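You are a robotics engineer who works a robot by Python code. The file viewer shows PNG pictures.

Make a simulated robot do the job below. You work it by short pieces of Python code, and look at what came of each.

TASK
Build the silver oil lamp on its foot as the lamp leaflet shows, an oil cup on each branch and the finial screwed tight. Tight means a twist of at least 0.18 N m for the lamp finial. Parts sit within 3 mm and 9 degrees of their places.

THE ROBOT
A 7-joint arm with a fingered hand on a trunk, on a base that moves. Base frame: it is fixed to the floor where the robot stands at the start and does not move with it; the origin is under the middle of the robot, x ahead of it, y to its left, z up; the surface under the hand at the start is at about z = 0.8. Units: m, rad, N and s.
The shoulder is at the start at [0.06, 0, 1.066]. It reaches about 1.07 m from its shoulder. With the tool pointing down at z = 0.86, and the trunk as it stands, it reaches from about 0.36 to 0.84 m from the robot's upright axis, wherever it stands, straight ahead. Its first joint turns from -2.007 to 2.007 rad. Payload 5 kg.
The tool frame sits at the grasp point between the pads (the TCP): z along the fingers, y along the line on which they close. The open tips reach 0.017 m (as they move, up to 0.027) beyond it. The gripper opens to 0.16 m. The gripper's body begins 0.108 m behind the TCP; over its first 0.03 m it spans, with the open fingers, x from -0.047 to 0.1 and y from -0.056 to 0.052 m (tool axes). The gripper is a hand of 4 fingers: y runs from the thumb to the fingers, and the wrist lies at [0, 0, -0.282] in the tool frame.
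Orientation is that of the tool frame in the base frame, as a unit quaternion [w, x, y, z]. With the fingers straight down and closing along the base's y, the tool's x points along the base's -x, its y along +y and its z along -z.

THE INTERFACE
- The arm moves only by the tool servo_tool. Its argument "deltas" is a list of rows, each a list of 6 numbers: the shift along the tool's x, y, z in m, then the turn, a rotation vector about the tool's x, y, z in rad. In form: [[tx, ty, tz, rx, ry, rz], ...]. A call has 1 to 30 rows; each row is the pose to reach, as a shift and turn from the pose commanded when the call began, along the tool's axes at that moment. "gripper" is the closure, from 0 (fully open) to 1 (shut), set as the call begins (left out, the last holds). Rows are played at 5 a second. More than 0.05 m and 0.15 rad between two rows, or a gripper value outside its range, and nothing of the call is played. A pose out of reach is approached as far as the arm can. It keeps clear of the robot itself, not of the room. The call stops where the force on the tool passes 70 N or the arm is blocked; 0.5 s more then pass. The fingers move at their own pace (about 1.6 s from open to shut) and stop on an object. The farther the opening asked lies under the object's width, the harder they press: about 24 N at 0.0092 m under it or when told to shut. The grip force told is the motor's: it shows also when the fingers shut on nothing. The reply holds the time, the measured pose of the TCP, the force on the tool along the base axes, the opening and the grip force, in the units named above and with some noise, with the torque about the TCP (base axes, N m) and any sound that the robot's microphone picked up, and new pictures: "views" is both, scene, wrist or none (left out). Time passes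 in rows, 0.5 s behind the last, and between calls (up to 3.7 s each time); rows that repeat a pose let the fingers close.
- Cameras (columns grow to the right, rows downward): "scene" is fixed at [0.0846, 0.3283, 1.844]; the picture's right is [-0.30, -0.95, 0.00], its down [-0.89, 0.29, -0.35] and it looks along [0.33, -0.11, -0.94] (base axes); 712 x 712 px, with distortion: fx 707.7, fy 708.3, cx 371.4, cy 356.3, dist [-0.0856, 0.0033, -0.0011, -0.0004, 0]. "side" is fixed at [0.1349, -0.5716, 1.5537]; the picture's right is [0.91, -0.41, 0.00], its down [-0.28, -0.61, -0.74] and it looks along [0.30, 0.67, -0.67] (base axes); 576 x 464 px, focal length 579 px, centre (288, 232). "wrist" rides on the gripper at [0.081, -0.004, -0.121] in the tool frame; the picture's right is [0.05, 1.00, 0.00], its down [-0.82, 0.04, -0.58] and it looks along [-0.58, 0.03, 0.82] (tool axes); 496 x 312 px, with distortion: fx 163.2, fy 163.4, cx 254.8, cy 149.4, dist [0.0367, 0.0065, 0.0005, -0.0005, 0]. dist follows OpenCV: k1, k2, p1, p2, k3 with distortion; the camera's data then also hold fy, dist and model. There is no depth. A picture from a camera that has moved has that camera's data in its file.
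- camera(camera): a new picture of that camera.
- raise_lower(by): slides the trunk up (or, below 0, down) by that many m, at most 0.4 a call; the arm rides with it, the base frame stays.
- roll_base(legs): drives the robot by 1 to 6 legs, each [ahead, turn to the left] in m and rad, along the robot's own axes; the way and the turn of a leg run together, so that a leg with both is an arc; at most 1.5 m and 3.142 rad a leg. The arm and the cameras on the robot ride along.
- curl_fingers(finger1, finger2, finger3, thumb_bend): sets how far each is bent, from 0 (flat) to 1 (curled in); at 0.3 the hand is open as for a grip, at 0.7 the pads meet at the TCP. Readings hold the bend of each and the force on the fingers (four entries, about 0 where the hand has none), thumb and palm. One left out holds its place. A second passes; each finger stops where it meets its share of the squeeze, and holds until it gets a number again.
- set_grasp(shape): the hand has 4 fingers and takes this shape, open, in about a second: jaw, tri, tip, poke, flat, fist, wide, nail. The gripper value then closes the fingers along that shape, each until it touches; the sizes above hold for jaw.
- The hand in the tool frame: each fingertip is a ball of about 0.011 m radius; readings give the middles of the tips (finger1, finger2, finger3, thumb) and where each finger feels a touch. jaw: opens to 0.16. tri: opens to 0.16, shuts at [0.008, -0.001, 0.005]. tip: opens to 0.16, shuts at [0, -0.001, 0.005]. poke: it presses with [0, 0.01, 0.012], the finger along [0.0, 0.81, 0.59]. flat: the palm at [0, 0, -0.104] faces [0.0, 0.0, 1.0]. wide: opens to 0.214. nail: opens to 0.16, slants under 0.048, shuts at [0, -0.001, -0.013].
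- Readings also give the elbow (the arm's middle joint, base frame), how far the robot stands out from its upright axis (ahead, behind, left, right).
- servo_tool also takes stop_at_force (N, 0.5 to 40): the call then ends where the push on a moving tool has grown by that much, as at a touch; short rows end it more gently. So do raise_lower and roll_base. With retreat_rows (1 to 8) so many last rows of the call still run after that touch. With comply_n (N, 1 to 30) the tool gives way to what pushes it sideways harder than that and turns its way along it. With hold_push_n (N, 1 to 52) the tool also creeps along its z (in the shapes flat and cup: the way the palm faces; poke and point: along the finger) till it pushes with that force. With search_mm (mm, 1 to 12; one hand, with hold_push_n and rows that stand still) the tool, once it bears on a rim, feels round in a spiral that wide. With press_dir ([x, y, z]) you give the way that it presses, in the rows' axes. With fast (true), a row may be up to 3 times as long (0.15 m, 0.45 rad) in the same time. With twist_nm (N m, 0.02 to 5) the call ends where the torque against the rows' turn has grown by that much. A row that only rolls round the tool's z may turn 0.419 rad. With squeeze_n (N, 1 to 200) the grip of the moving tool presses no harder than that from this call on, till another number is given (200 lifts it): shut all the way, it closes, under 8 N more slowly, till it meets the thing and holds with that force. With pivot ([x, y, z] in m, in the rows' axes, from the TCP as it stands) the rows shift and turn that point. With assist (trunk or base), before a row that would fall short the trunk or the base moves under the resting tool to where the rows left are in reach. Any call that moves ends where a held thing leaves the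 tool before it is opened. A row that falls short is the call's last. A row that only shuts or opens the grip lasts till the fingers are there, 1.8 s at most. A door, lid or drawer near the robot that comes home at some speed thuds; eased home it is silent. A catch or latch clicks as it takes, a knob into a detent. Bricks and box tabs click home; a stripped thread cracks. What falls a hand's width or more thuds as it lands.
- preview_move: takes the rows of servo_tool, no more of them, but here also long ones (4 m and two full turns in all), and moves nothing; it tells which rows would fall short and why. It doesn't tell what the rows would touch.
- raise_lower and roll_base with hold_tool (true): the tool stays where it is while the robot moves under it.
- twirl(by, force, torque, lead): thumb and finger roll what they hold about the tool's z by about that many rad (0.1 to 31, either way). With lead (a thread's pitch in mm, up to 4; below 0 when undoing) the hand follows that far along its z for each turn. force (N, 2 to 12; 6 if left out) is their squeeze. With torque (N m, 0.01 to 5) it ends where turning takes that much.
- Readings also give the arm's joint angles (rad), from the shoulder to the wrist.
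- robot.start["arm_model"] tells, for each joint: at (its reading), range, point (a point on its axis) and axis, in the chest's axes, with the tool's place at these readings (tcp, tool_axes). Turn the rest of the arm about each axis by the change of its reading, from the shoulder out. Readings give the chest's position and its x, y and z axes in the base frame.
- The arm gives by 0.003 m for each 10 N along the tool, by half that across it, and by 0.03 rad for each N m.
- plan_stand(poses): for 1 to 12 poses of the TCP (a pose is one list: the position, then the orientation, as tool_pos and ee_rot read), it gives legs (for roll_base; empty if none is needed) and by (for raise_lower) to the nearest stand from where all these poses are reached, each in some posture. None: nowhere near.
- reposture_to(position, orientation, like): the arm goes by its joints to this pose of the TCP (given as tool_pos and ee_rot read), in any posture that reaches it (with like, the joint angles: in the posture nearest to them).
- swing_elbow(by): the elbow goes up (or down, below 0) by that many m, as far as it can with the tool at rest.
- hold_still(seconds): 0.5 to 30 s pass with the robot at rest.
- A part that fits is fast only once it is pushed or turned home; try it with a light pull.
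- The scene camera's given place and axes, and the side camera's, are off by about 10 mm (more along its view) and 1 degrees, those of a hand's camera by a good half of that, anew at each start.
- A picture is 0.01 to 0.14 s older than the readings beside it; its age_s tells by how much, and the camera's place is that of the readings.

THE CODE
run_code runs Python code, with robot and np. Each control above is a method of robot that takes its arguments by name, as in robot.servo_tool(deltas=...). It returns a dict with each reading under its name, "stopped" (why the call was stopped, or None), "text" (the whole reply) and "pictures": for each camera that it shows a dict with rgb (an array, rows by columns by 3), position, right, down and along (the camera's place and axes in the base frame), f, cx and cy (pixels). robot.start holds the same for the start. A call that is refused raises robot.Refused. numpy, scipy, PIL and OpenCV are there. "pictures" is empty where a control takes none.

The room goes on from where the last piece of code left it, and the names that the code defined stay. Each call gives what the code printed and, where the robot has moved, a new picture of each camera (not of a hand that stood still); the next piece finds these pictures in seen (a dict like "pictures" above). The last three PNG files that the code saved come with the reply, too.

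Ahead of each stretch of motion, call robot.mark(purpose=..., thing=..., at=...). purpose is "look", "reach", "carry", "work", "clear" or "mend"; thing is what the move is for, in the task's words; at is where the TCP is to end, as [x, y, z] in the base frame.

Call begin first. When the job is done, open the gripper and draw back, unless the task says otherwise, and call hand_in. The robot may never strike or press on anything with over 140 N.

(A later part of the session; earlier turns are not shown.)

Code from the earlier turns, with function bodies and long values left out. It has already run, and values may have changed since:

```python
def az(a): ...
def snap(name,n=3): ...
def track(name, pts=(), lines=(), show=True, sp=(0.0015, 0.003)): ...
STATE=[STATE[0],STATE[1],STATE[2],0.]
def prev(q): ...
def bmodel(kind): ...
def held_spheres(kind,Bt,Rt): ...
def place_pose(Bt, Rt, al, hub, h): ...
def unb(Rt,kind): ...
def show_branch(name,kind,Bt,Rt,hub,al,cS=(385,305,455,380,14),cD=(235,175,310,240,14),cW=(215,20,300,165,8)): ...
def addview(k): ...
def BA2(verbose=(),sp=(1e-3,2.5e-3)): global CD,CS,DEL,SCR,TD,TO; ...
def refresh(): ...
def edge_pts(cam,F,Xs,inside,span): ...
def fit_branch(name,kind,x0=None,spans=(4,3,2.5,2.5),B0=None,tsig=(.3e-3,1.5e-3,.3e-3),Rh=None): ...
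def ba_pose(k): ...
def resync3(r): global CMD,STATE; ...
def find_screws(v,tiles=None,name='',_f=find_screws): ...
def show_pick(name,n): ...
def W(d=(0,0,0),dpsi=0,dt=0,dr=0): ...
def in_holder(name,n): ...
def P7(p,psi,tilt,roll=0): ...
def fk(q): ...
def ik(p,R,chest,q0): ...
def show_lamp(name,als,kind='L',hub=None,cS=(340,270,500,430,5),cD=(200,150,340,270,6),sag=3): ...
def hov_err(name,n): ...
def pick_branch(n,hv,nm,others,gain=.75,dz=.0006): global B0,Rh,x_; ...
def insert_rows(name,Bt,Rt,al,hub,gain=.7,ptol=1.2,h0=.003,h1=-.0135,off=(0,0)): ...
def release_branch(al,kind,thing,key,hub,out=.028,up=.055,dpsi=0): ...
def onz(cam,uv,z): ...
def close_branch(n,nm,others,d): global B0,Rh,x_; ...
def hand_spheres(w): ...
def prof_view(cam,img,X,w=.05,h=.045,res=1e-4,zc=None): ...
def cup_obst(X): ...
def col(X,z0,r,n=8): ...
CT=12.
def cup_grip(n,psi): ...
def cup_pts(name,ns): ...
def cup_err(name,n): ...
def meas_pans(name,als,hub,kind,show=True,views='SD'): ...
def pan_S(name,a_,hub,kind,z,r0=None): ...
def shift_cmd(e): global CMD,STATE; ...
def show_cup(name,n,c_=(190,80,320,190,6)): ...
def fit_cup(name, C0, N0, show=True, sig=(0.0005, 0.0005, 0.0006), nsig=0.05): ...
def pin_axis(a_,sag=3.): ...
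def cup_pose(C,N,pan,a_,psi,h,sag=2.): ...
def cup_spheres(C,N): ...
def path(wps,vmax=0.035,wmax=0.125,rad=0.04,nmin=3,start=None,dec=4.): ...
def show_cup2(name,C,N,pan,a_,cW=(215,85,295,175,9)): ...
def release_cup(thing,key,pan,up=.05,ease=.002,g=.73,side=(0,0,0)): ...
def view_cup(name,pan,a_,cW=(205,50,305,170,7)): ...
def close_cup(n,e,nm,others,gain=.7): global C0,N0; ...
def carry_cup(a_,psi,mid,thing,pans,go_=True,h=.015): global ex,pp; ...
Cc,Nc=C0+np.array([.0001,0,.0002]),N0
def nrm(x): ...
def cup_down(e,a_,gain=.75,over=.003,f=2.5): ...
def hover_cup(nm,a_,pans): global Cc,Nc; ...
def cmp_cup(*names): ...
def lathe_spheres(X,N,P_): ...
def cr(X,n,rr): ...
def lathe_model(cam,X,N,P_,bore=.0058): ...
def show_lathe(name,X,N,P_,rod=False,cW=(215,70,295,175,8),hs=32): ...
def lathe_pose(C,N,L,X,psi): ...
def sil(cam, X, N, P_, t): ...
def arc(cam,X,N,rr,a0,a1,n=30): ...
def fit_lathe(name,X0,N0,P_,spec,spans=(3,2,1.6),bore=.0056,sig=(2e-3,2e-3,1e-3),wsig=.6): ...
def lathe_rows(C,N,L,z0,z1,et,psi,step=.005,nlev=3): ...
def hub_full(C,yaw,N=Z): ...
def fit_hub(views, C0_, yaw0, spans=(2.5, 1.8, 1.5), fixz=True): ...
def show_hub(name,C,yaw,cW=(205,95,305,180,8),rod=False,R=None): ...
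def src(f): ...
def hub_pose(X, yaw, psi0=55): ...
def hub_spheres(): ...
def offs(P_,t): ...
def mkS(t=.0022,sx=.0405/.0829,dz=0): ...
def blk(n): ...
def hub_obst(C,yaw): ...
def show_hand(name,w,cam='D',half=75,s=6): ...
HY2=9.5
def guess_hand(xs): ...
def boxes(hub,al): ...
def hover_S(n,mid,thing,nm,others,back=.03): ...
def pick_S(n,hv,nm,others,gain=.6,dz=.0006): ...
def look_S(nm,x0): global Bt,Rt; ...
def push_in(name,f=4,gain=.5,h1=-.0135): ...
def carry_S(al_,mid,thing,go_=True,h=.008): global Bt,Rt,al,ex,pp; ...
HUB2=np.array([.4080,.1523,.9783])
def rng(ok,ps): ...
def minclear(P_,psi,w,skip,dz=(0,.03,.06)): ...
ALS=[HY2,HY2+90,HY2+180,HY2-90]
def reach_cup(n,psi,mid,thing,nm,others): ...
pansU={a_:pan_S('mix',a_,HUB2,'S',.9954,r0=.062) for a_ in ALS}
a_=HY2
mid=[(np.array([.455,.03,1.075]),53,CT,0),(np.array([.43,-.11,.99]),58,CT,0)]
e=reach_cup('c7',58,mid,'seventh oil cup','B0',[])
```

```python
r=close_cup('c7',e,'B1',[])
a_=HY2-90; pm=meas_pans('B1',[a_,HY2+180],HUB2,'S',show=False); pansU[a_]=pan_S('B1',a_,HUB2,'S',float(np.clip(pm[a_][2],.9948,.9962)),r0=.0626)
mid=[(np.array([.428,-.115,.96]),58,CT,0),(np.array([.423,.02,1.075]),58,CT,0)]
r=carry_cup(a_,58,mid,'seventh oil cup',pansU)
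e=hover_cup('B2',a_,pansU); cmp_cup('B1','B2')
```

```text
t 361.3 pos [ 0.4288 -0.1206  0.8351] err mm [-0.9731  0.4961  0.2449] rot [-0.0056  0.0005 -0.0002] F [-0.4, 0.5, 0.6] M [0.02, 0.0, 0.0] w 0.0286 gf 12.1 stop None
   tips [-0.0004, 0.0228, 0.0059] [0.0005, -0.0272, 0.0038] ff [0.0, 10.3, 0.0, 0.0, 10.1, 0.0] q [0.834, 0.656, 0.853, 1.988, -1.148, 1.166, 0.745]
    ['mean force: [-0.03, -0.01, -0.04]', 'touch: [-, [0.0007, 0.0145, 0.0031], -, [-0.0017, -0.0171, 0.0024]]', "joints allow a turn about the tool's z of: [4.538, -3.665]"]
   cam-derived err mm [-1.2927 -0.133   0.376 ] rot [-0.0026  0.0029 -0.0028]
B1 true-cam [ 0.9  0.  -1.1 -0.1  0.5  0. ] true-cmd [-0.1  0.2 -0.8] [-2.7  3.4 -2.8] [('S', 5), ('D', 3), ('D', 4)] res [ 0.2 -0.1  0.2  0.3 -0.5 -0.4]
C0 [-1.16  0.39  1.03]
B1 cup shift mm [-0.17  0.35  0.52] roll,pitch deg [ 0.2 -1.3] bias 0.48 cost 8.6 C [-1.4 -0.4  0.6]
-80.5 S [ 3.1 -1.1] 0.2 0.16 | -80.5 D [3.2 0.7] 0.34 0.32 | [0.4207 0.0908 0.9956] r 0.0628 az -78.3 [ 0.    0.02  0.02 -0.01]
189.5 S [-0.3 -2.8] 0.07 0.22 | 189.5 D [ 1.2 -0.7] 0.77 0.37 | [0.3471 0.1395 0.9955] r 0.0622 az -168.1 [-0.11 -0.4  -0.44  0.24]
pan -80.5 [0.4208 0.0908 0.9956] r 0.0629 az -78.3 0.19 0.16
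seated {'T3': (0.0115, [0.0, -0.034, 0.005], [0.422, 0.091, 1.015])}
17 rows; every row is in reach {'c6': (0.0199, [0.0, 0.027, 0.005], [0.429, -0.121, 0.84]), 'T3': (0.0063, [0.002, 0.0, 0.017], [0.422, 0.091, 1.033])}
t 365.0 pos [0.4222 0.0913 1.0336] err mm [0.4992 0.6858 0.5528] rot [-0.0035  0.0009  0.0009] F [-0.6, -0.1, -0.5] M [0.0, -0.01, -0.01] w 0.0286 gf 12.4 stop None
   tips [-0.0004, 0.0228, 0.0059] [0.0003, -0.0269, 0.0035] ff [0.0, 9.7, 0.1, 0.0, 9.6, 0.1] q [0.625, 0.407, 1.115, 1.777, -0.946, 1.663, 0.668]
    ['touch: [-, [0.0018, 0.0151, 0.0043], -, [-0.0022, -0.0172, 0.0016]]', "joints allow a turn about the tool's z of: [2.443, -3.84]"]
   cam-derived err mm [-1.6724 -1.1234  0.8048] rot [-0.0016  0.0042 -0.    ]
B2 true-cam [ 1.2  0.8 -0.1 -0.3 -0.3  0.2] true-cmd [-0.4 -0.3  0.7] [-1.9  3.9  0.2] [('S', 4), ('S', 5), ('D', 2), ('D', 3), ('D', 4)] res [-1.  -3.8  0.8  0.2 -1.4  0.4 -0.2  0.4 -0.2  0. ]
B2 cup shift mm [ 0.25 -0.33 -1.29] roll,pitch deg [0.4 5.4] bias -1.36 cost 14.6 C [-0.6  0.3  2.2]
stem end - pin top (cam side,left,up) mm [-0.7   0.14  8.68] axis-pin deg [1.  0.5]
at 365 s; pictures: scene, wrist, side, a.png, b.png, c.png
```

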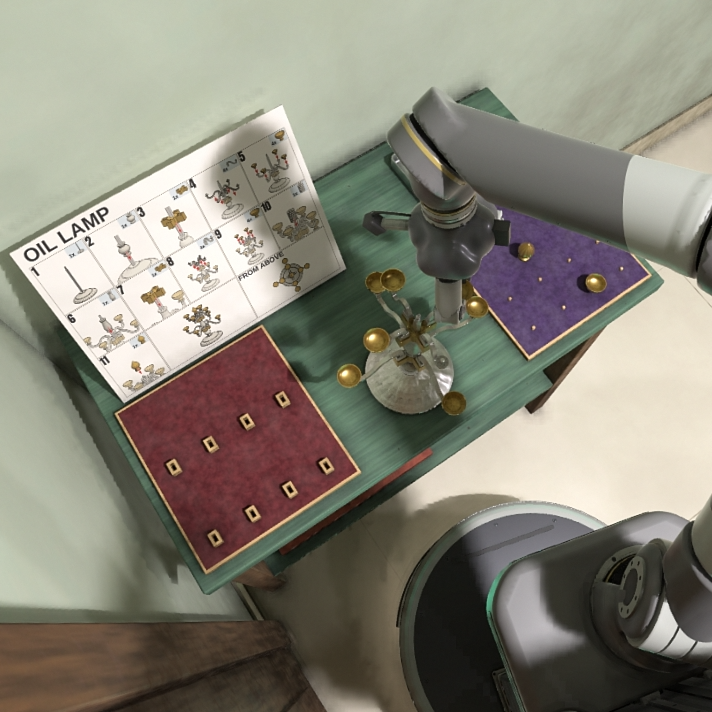

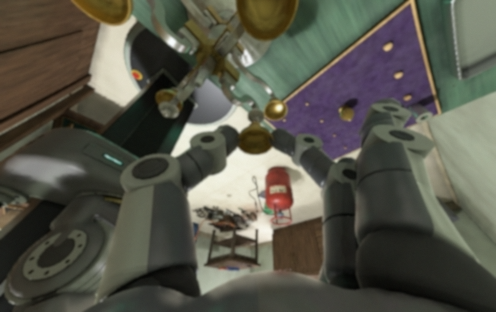

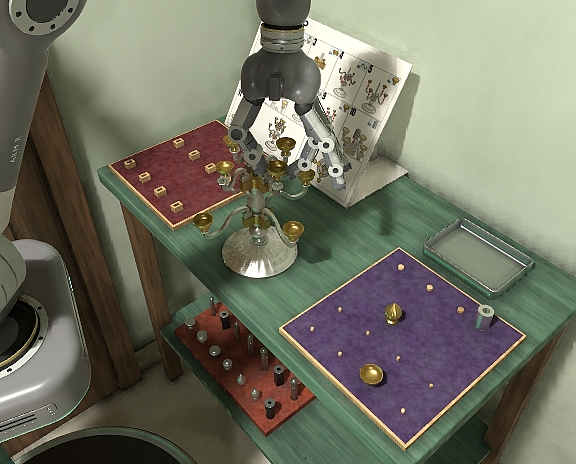

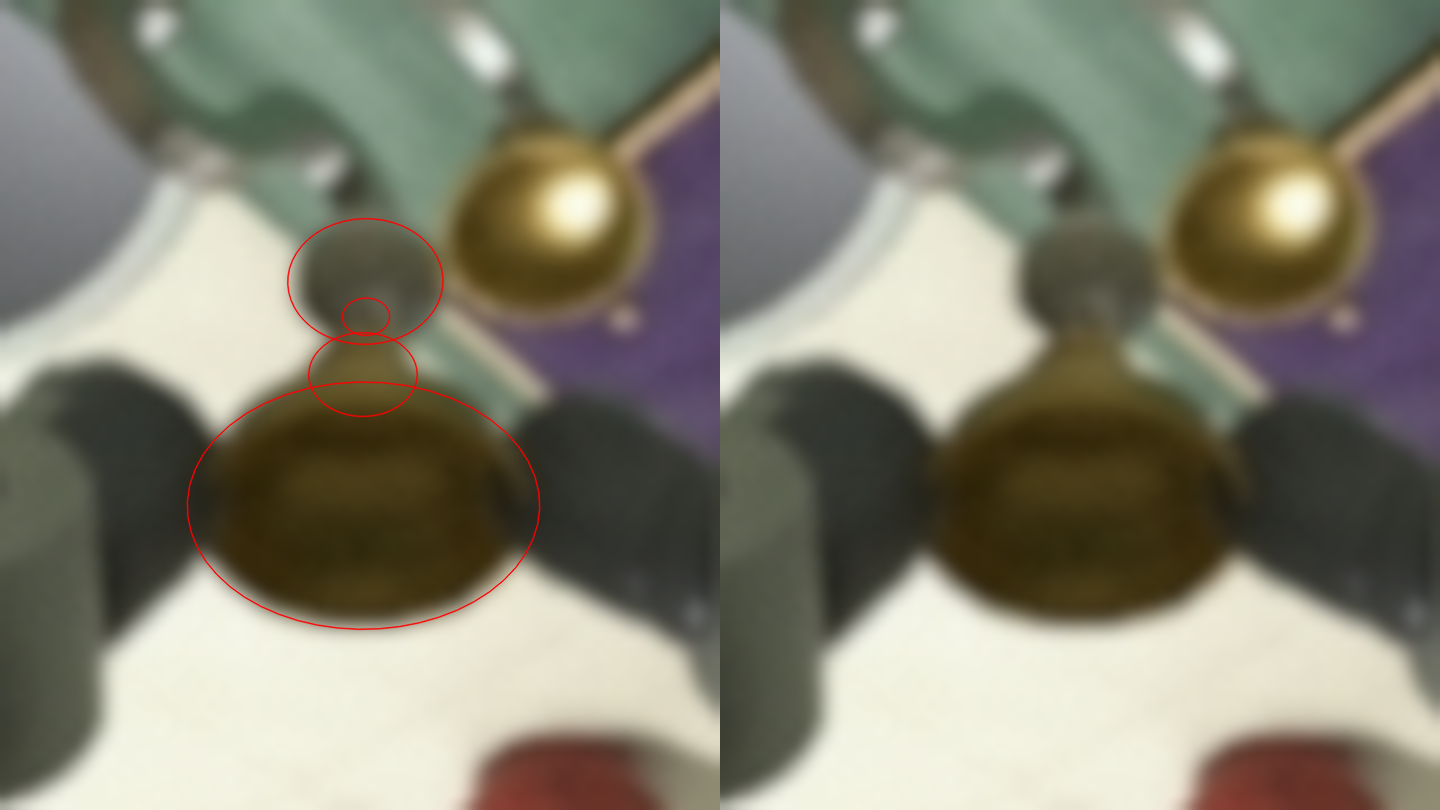

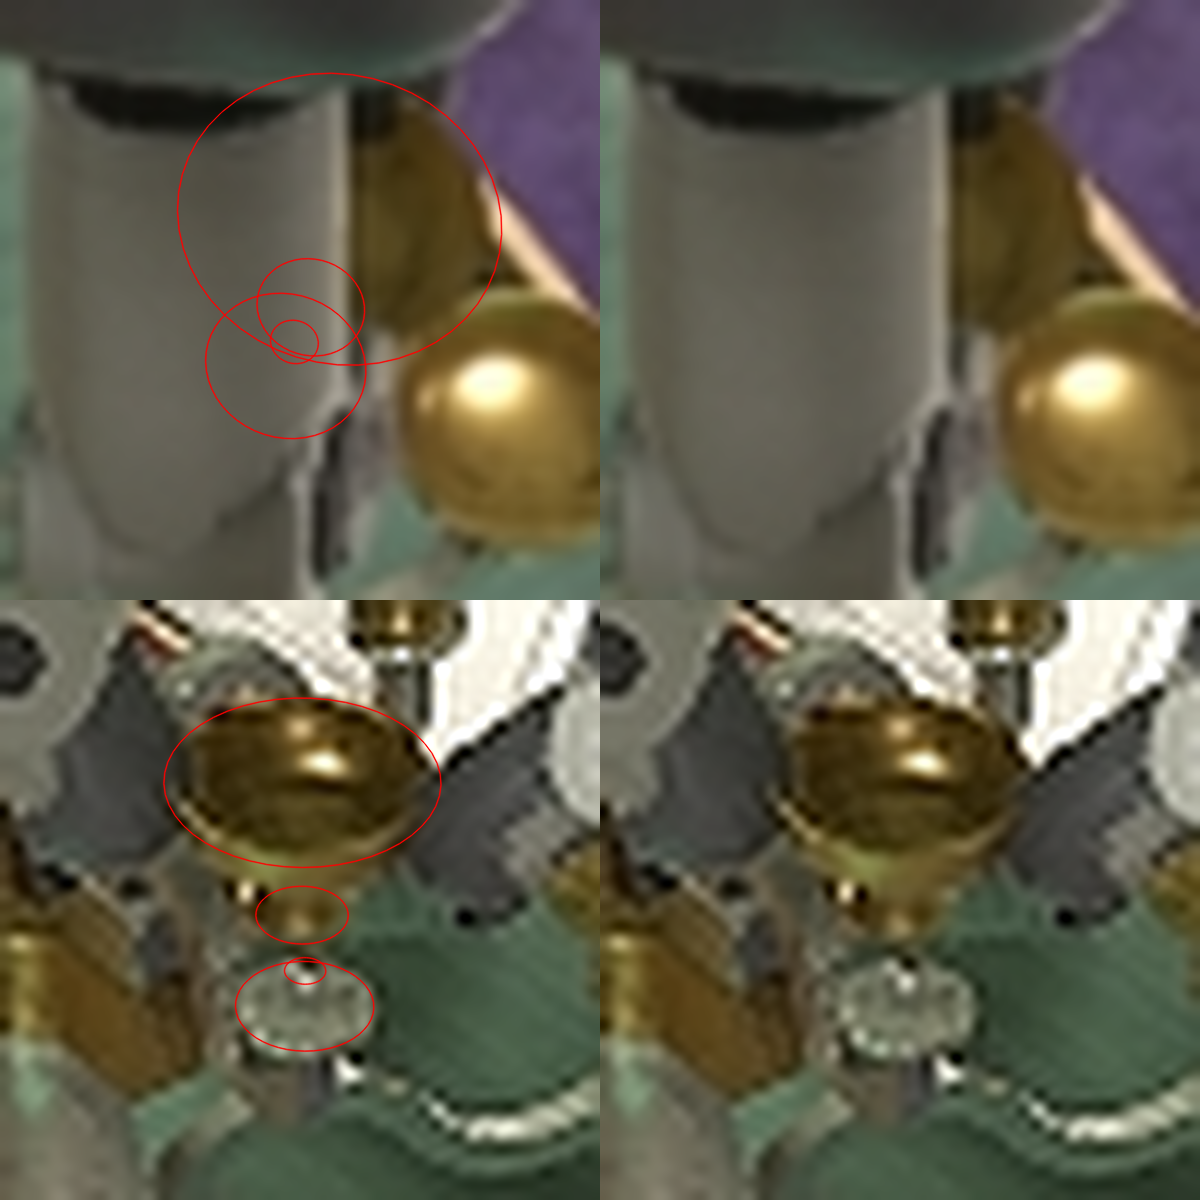

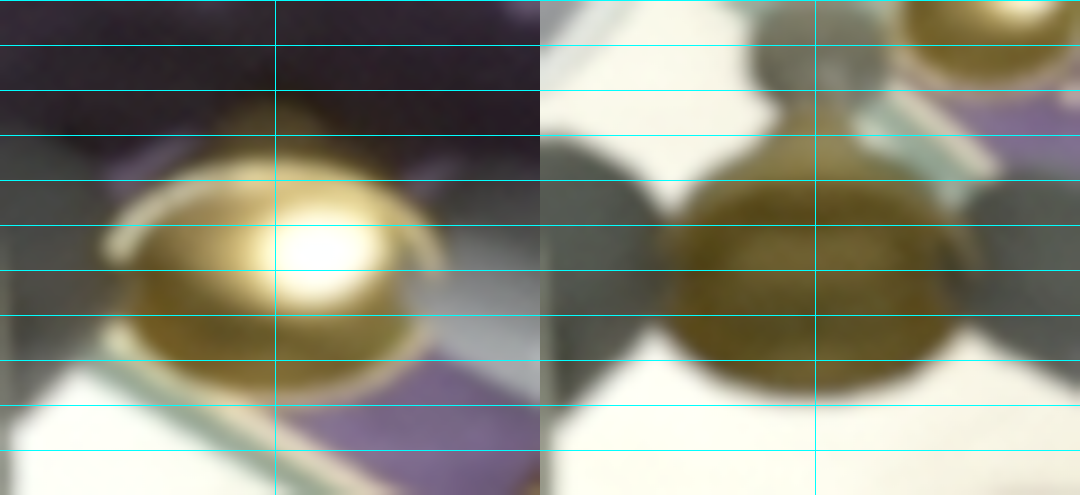

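```python
e=e+az(STATE[1]+90)*.0005
r=cup_down(e,a_,gain=.6,over=.003)
snap('B3'); track('B3'); e=show_cup2('B3',Cc,Nc,pansU[a_],a_)
```

```text
t 367.3 pos [0.4214 0.0905 1.0144] err mm [-0.7347 -0.9599  0.0098] rot [-0.0027 -0.0009 -0.0008] F [0.6, -1.2, 2.7] M [-0.02, -0.01, 0.01] w 0.0281 gf 12.3 stop stopped in row 7: the force on the tool changed by as much as was asked; the commanded pose now lies on the row's line, as far along as the tool got
   tips [0.0002, 0.022, 0.0059] [-0.0002, -0.0262, 0.0027] ff [0.0, 10.0, 0.0, 0.1, 8.7, 0.1] q [0.611, 0.428, 1.101, 1.806, -0.946, 1.613, 0.71]
    ['touch: [-, [0.0009, 0.0151, 0.0039], -, [-0.0022, -0.0149, 0.0024]]', "joints allow a turn about the tool's z of: [2.443, -3.84]", "stopped in row 7: the force on the tool changed by as much as was asked; the commanded pose now lies on the row's line, as far along as the tool got"]
   cam-derived err mm [-1.6536 -1.5814 -1.1915] rot [0.     0.004  0.0014]
B3 true-cam [ 0.4  1.1  1.7 -0.2 -0.3 -0.1] true-cmd [-1.3 -0.5  1.7] [-0.2  3.7  1.3] [('S', 4), ('S', 5), ('D', 2), ('D', 3), ('D', 4)] res [-1.  -2.4  0.9  0.7  0.5  0.3 -0.9 -0.2 -0.4  0.7]
stem end - pin top (cam side,left,up) mm [ -0.32   0.89 -10.11] axis-pin deg [0.9 0.5]
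at 367 s; pictures: scene, wrist, side, a.png, b.png
```

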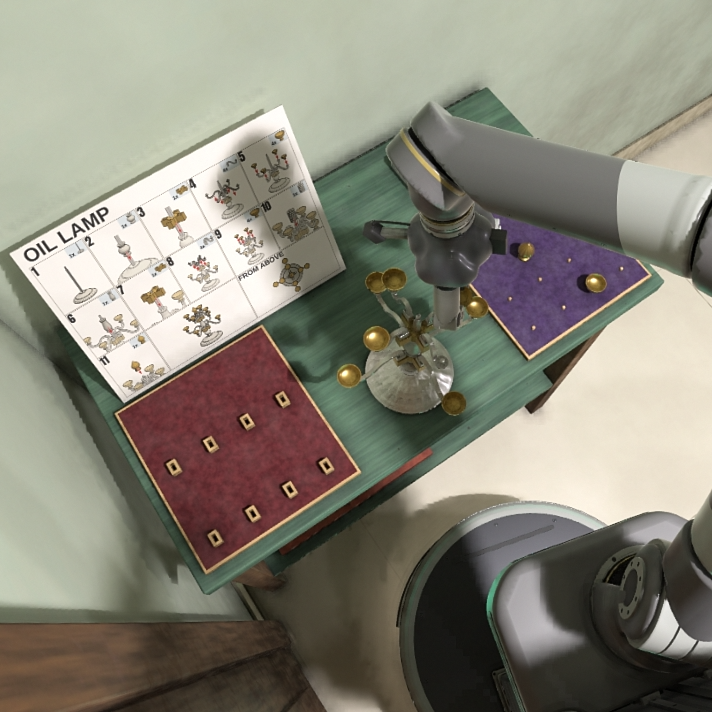

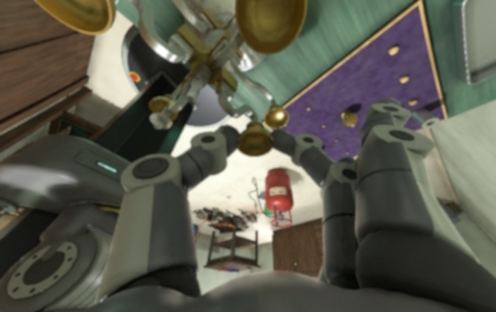

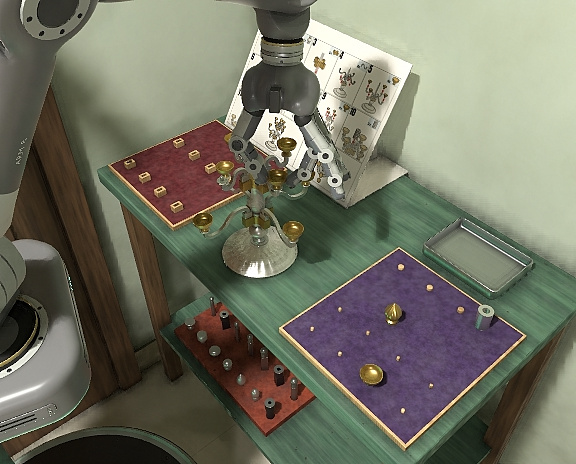

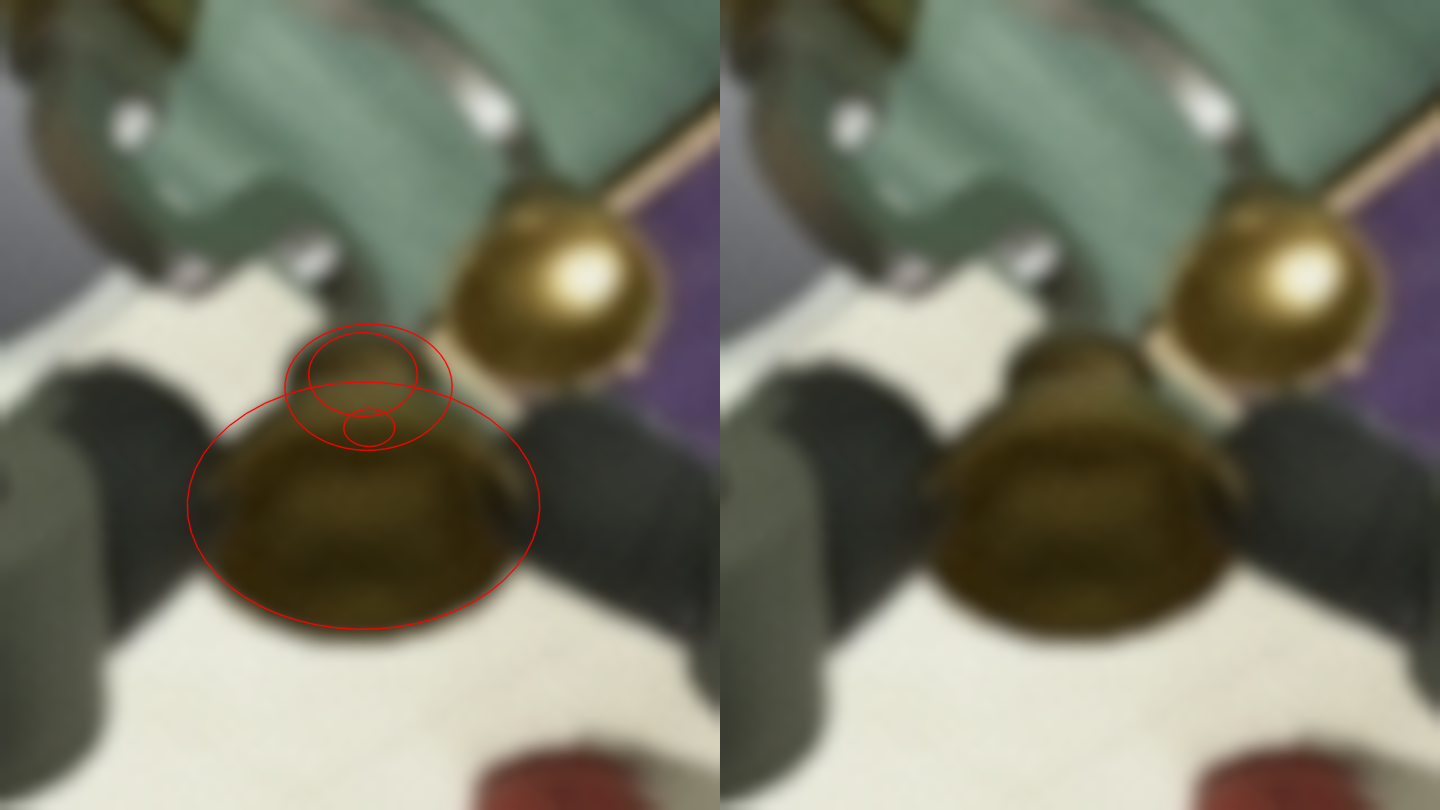

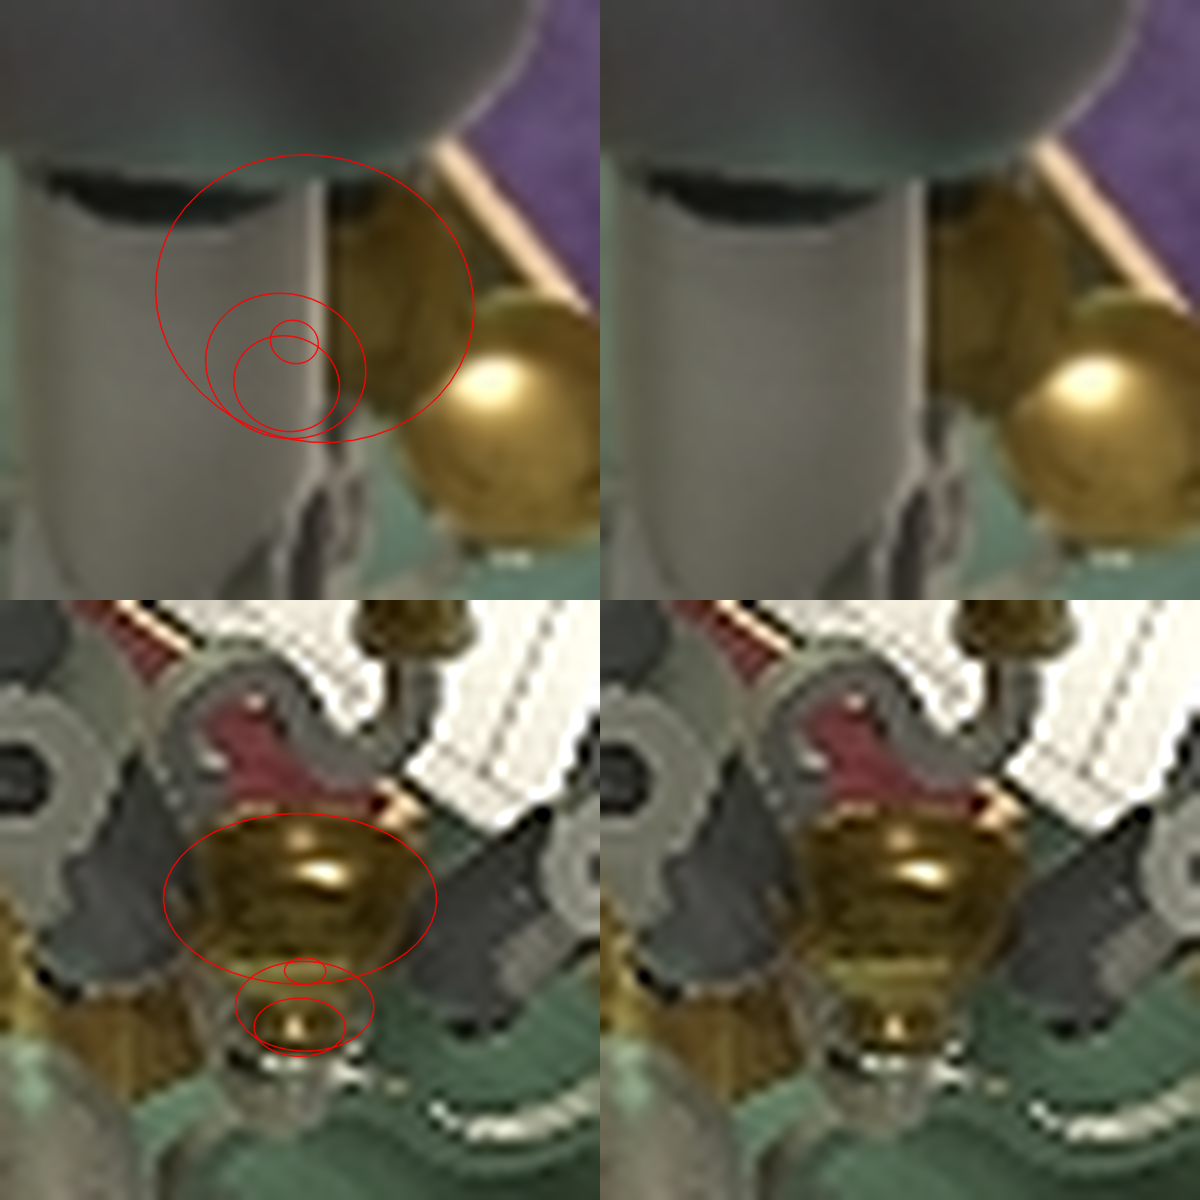

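```python
release_cup('seventh oil cup','Q3',pansU[a_],up=.05,ease=.002)
mid=[(np.array([.43,-.02,1.07]),45,CT,0),(np.array([.445,-.17,.98]),20,CT,0)]
e=reach_cup('c6',15,mid,'eighth oil cup','C0',[])
show_lamp('C0',ALS,'S',HUB2,cS=(360,260,480,390,6),cD=(205,115,315,215,6))
```

```text
6 rows; every row is in reach {'T3': (0.0109, [0.0, -0.034, 0.005], [0.422, 0.092, 1.015])}
t 368.9 pos [0.4207 0.0886 1.0638] err mm [-1.425  -2.9179  0.5308] rot [-0.0017  0.0022  0.0034] F [-0.4, 0.2, 0.9] M [0.03, 0.0, -0.01] w 0.0442 gf 0.3 stop None
   tips [0.0003, 0.0324, 0.0067] [-0.0003, -0.0336, 0.0036] ff [0.1, 0.0, 0.0, 0.0, 0.0, 0.0] q [0.628, 0.36, 1.105, 1.728, -0.93, 1.737, 0.588]
    ["joints allow a turn about the tool's z of: [2.443, -3.665]"]
   cam-derived err mm [-1.3568 -3.3264  0.1589] rot [ 0.0011  0.0044 -0.0005]
17 rows; every row is in reach {'c6': (0.0037, [0.0, 0.032, 0.005], [0.447, -0.184, 0.836])}
t 372.7 pos [ 0.4473 -0.1846  0.8359] err mm [ 0.2828 -0.8933  0.9177] rot [-0.0025  0.0004  0.0026] F [0.1, 0.6, 0.1] M [-0.02, -0.02, 0.03] w 0.0441 gf 0.1 stop None
   tips [0.0003, 0.0324, 0.0067] [-0.0003, -0.0336, 0.0036] ff [0.0, 0.0, 0.0, 0.0, 0.1, 0.1] q [0.859, 0.737, 0.733, 1.768, -1.005, 1.286, 1.115]
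    ["joints allow a turn about the tool's z of: [4.189, -4.189]"]
   cam-derived err mm [-1.4146 -2.5674  1.1553] rot [0.0035 0.001  0.0039]
c6 [-3.2 -0.8] -1.11 0.57
C0 true-cam [ 1.7  0.8 -1.1 -2.9 -1.7  0.2] true-cmd [ 0.3 -1.8  0.1] [ 0.7 -0.7  4.1] [('D', 2), ('D', 3)] res [ 0.2  0.2  0.4  0.2  0.9 -0.6]
err [ 0.28 -1.77  0.1 ]
at 373 s; pictures: scene, wrist, side, a.png, b.png, c.png
```

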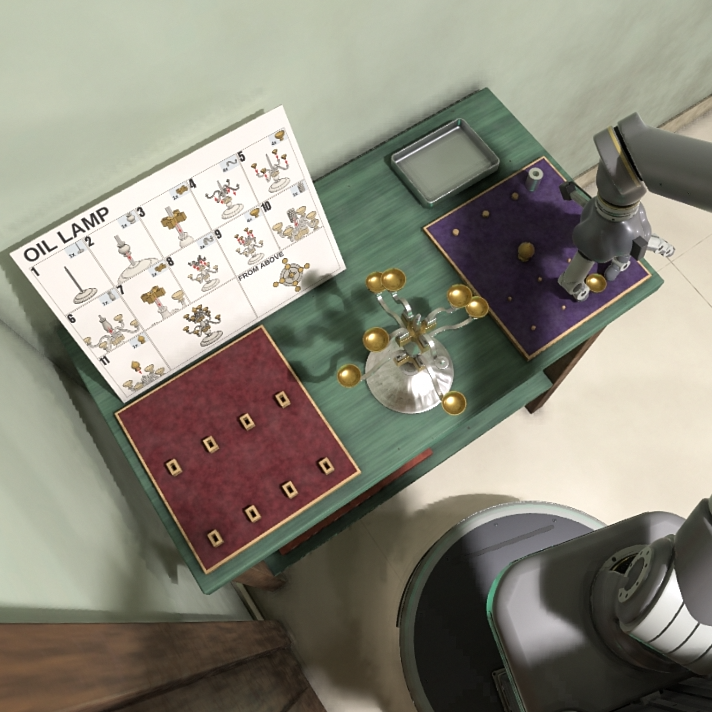

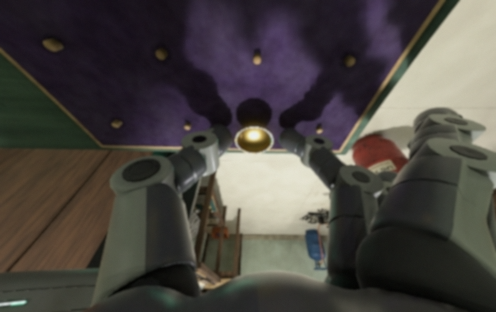

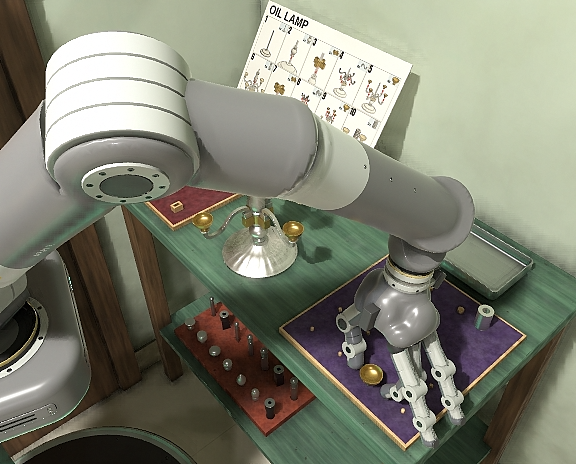

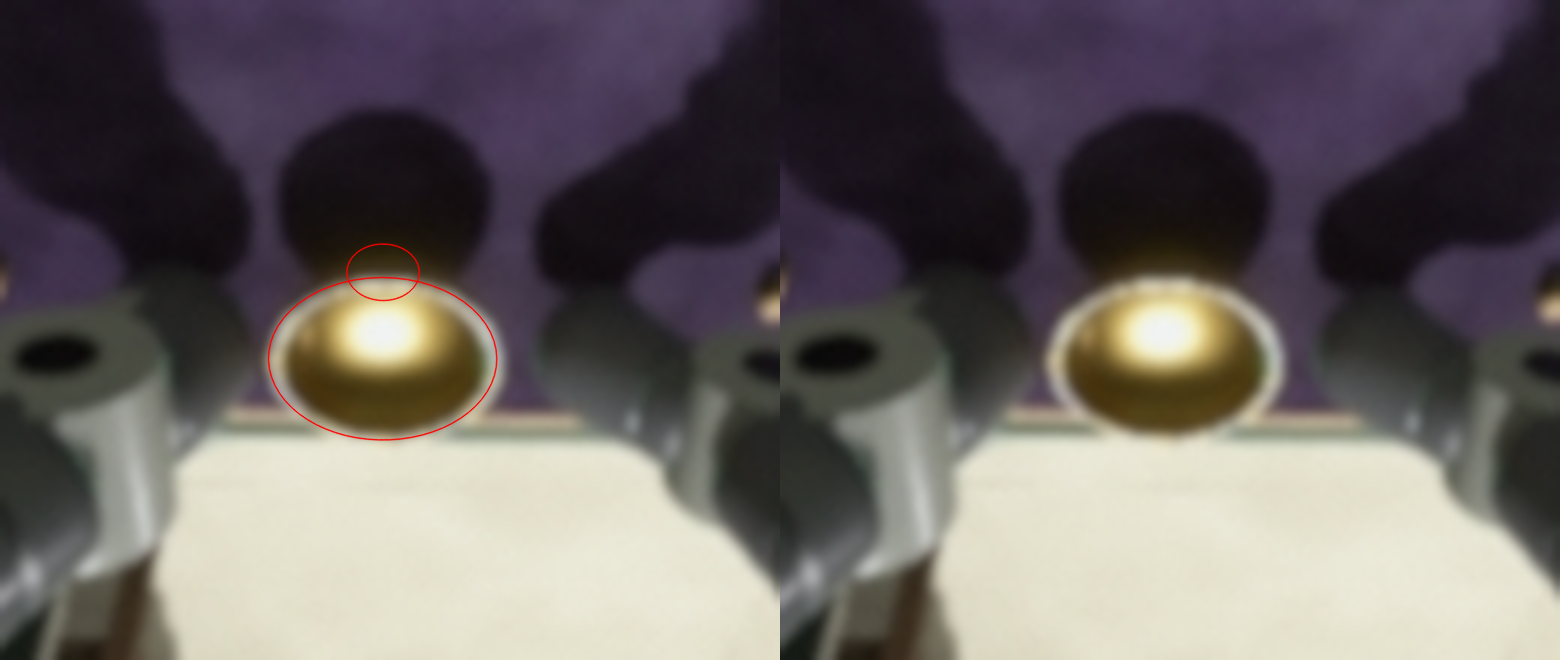

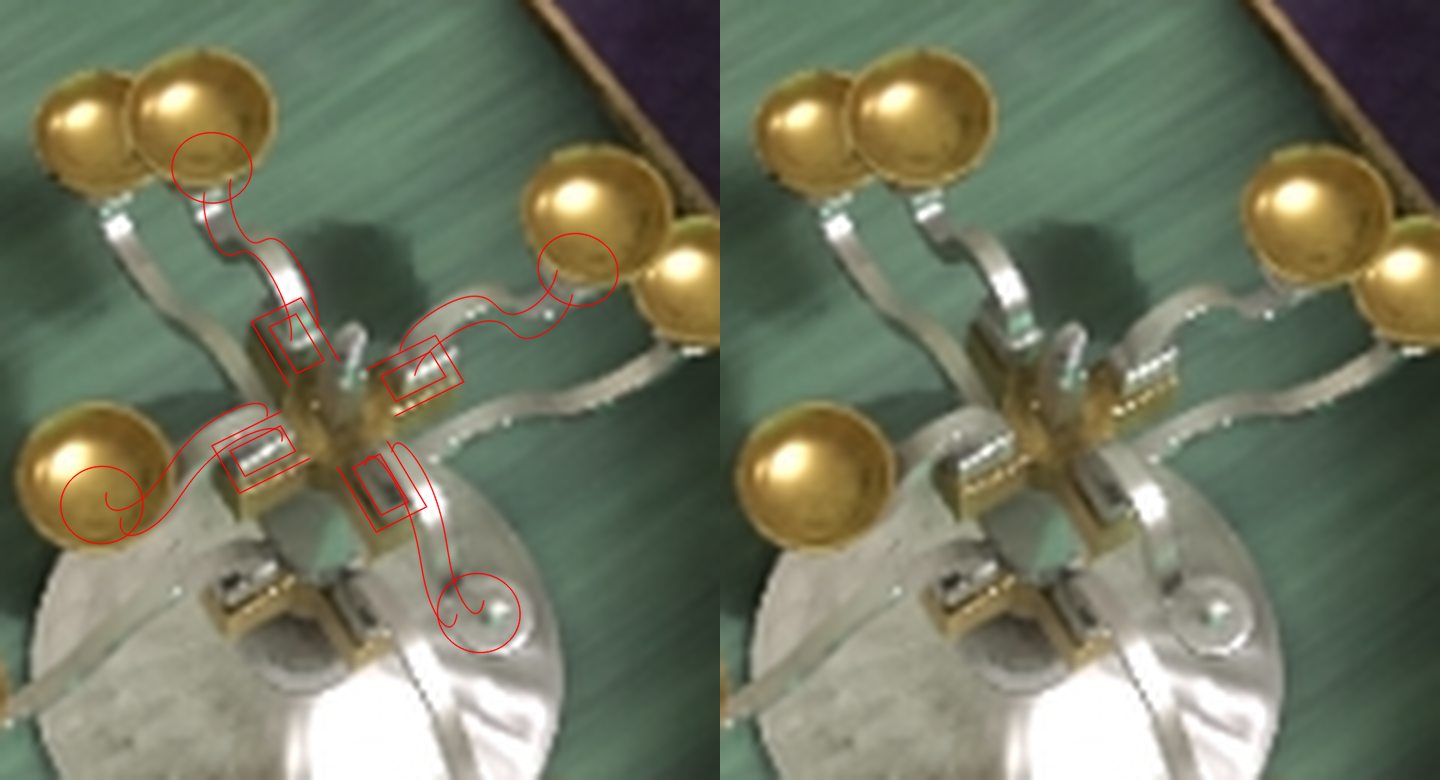

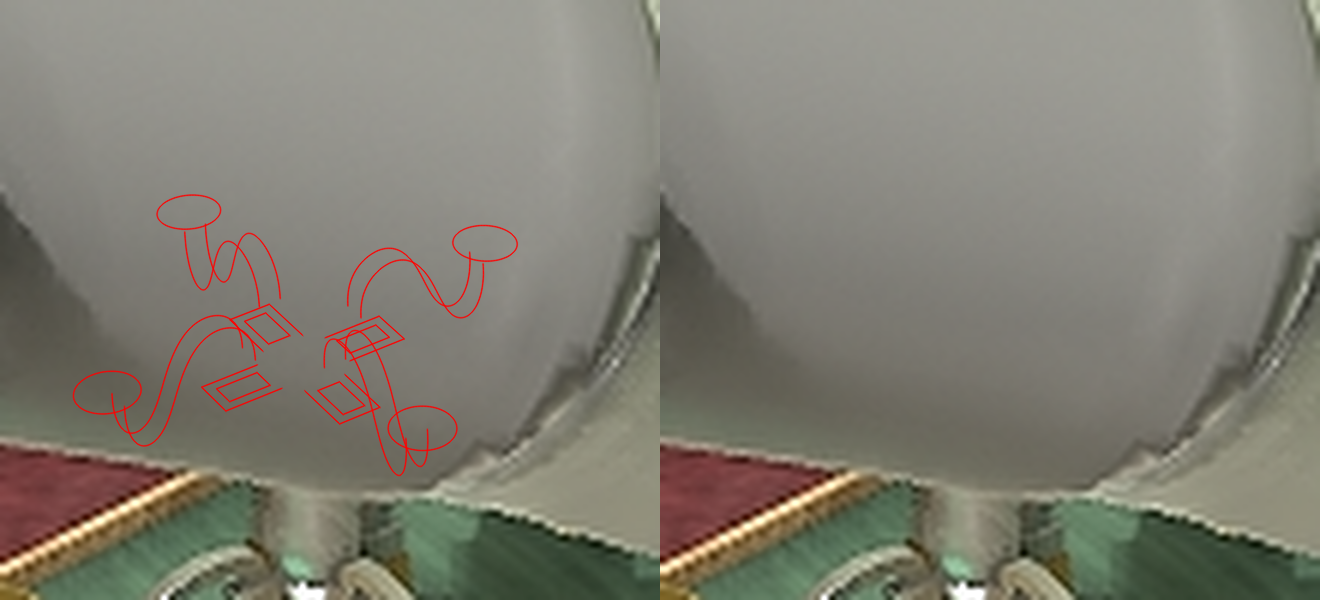

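```python
r=close_cup('c6',e,'C1',[],gain=.6)
a_=HY2+180; pansU[a_]=pan_S('C1',a_,HUB2,'S',.9957,r0=.0624)
mid=[(np.array([.44,-.175,.96]),12,CT,0),(np.array([.36,.03,1.08]),-8,CT,0)]
r=carry_cup(a_,-15,mid,'eighth oil cup',pansU)
e=hover_cup('C2',a_,pansU); cmp_cup('C1','C2')
```

```text
t 374.3 pos [ 0.4477 -0.1835  0.8345] err mm [ 0.8495 -0.8562 -0.4228] rot [-0.0025  0.0004  0.0026] F [0.2, -0.1, 0.2] M [0.01, 0.01, 0.03] w 0.0299 gf 12.0 stop None
   tips [-0.0005, 0.0241, 0.0057] [-0.0007, -0.0264, 0.0028] ff [0.0, 9.8, 0.1, 0.0, 9.4, 0.1] q [0.855, 0.737, 0.733, 1.768, -1.005, 1.285, 1.117]
    ['mean force: [0.13, -0.07, 0.13]', 'touch: [-, [0.0007, 0.0164, 0.0041], -, [-0.0023, -0.0176, 0.0019]]', "joints allow a turn about the tool's z of: [4.189, -4.189]"]
   cam-derived err mm [-0.353  -0.8314  0.2884] rot [0.003  0.0016 0.0024]
C1 true-cam [ 0.7  0.6 -0.7 -0.9  0.3  1.1] true-cmd [ 0.3  0.3 -0.4] [2.1 1.9 3.4] [('S', 3), ('S', 4), ('S', 5), ('D', 2), ('D', 3)] res [-0.6 -0.2 -0.1  0.   0.8 -0.9 -0.8  0.6 -0.  -0.2]
C0 [-0.85  1.01  1.41]
C1 cup shift mm [-0.37  0.05  0.36] roll,pitch deg [ 0.  -0.2] bias -1.16 cost 6.6 C [-1.3 -0.1  1.1]
pan 189.5 [0.3463 0.1402 0.9957] r 0.0629 az -168.9 0.06 0.24
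seated {'T2': (0.0155, [0.0, -0.034, 0.005], [0.346, 0.14, 1.016]), 'Q1': (0.0191, [0.0, -0.048, -0.017], [0.346, 0.14, 1.016])}
20 rows; every row is in reach {'T2': (0.0061, [0.002, 0.0, 0.017], [0.346, 0.14, 1.034])}
t 378.6 pos [0.3443 0.1405 1.0327] err mm [-1.7489  0.8402 -0.915 ] rot [-0.0055  0.0016  0.0051] F [0.4, -0.3, 0.2] M [-0.01, -0.04, -0.02] w 0.0301 gf 12.2 stop None
   tips [-0.0005, 0.0241, 0.0057] [-0.0007, -0.0264, 0.0028] ff [0.0, 9.8, 0.0, 0.0, 9.4, 0.0] q [0.73, 0.138, 1.094, 1.969, -0.436, 1.48, 1.768]
    ['touch: [-, [0.0, 0.0163, 0.0036], -, [-0.0015, -0.0168, 0.0019]]', "joints allow a turn about the tool's z of: [1.222, -5.236]"]
   cam-derived err mm [-2.8479  1.4903  0.0344] rot [0.001  0.0008 0.0028]
C2 true-cam [ 1.3  0.5  0.1 -0.6  0.3  0.1] true-cmd [-1.5  2.   0.1] [0.4 1.1 2.9] [('S', 3), ('S', 4), ('D', 1), ('D', 2)] res [ 0.8  0.2 -0.7 -0.1  0.   0.7  0.1 -0.6]
C2 cup shift mm [-0.19 -0.42  0.15] roll,pitch deg [ 3.5 11.6] bias -1.18 cost 19.1 C [-1.1  0.4  1.3]
stem end - pin top (cam side,left,up) mm [-2.15  1.5   8.14] axis-pin deg [1.  0.4]
at 379 s; pictures: scene, wrist, side, a.png, b.png, c.png
```

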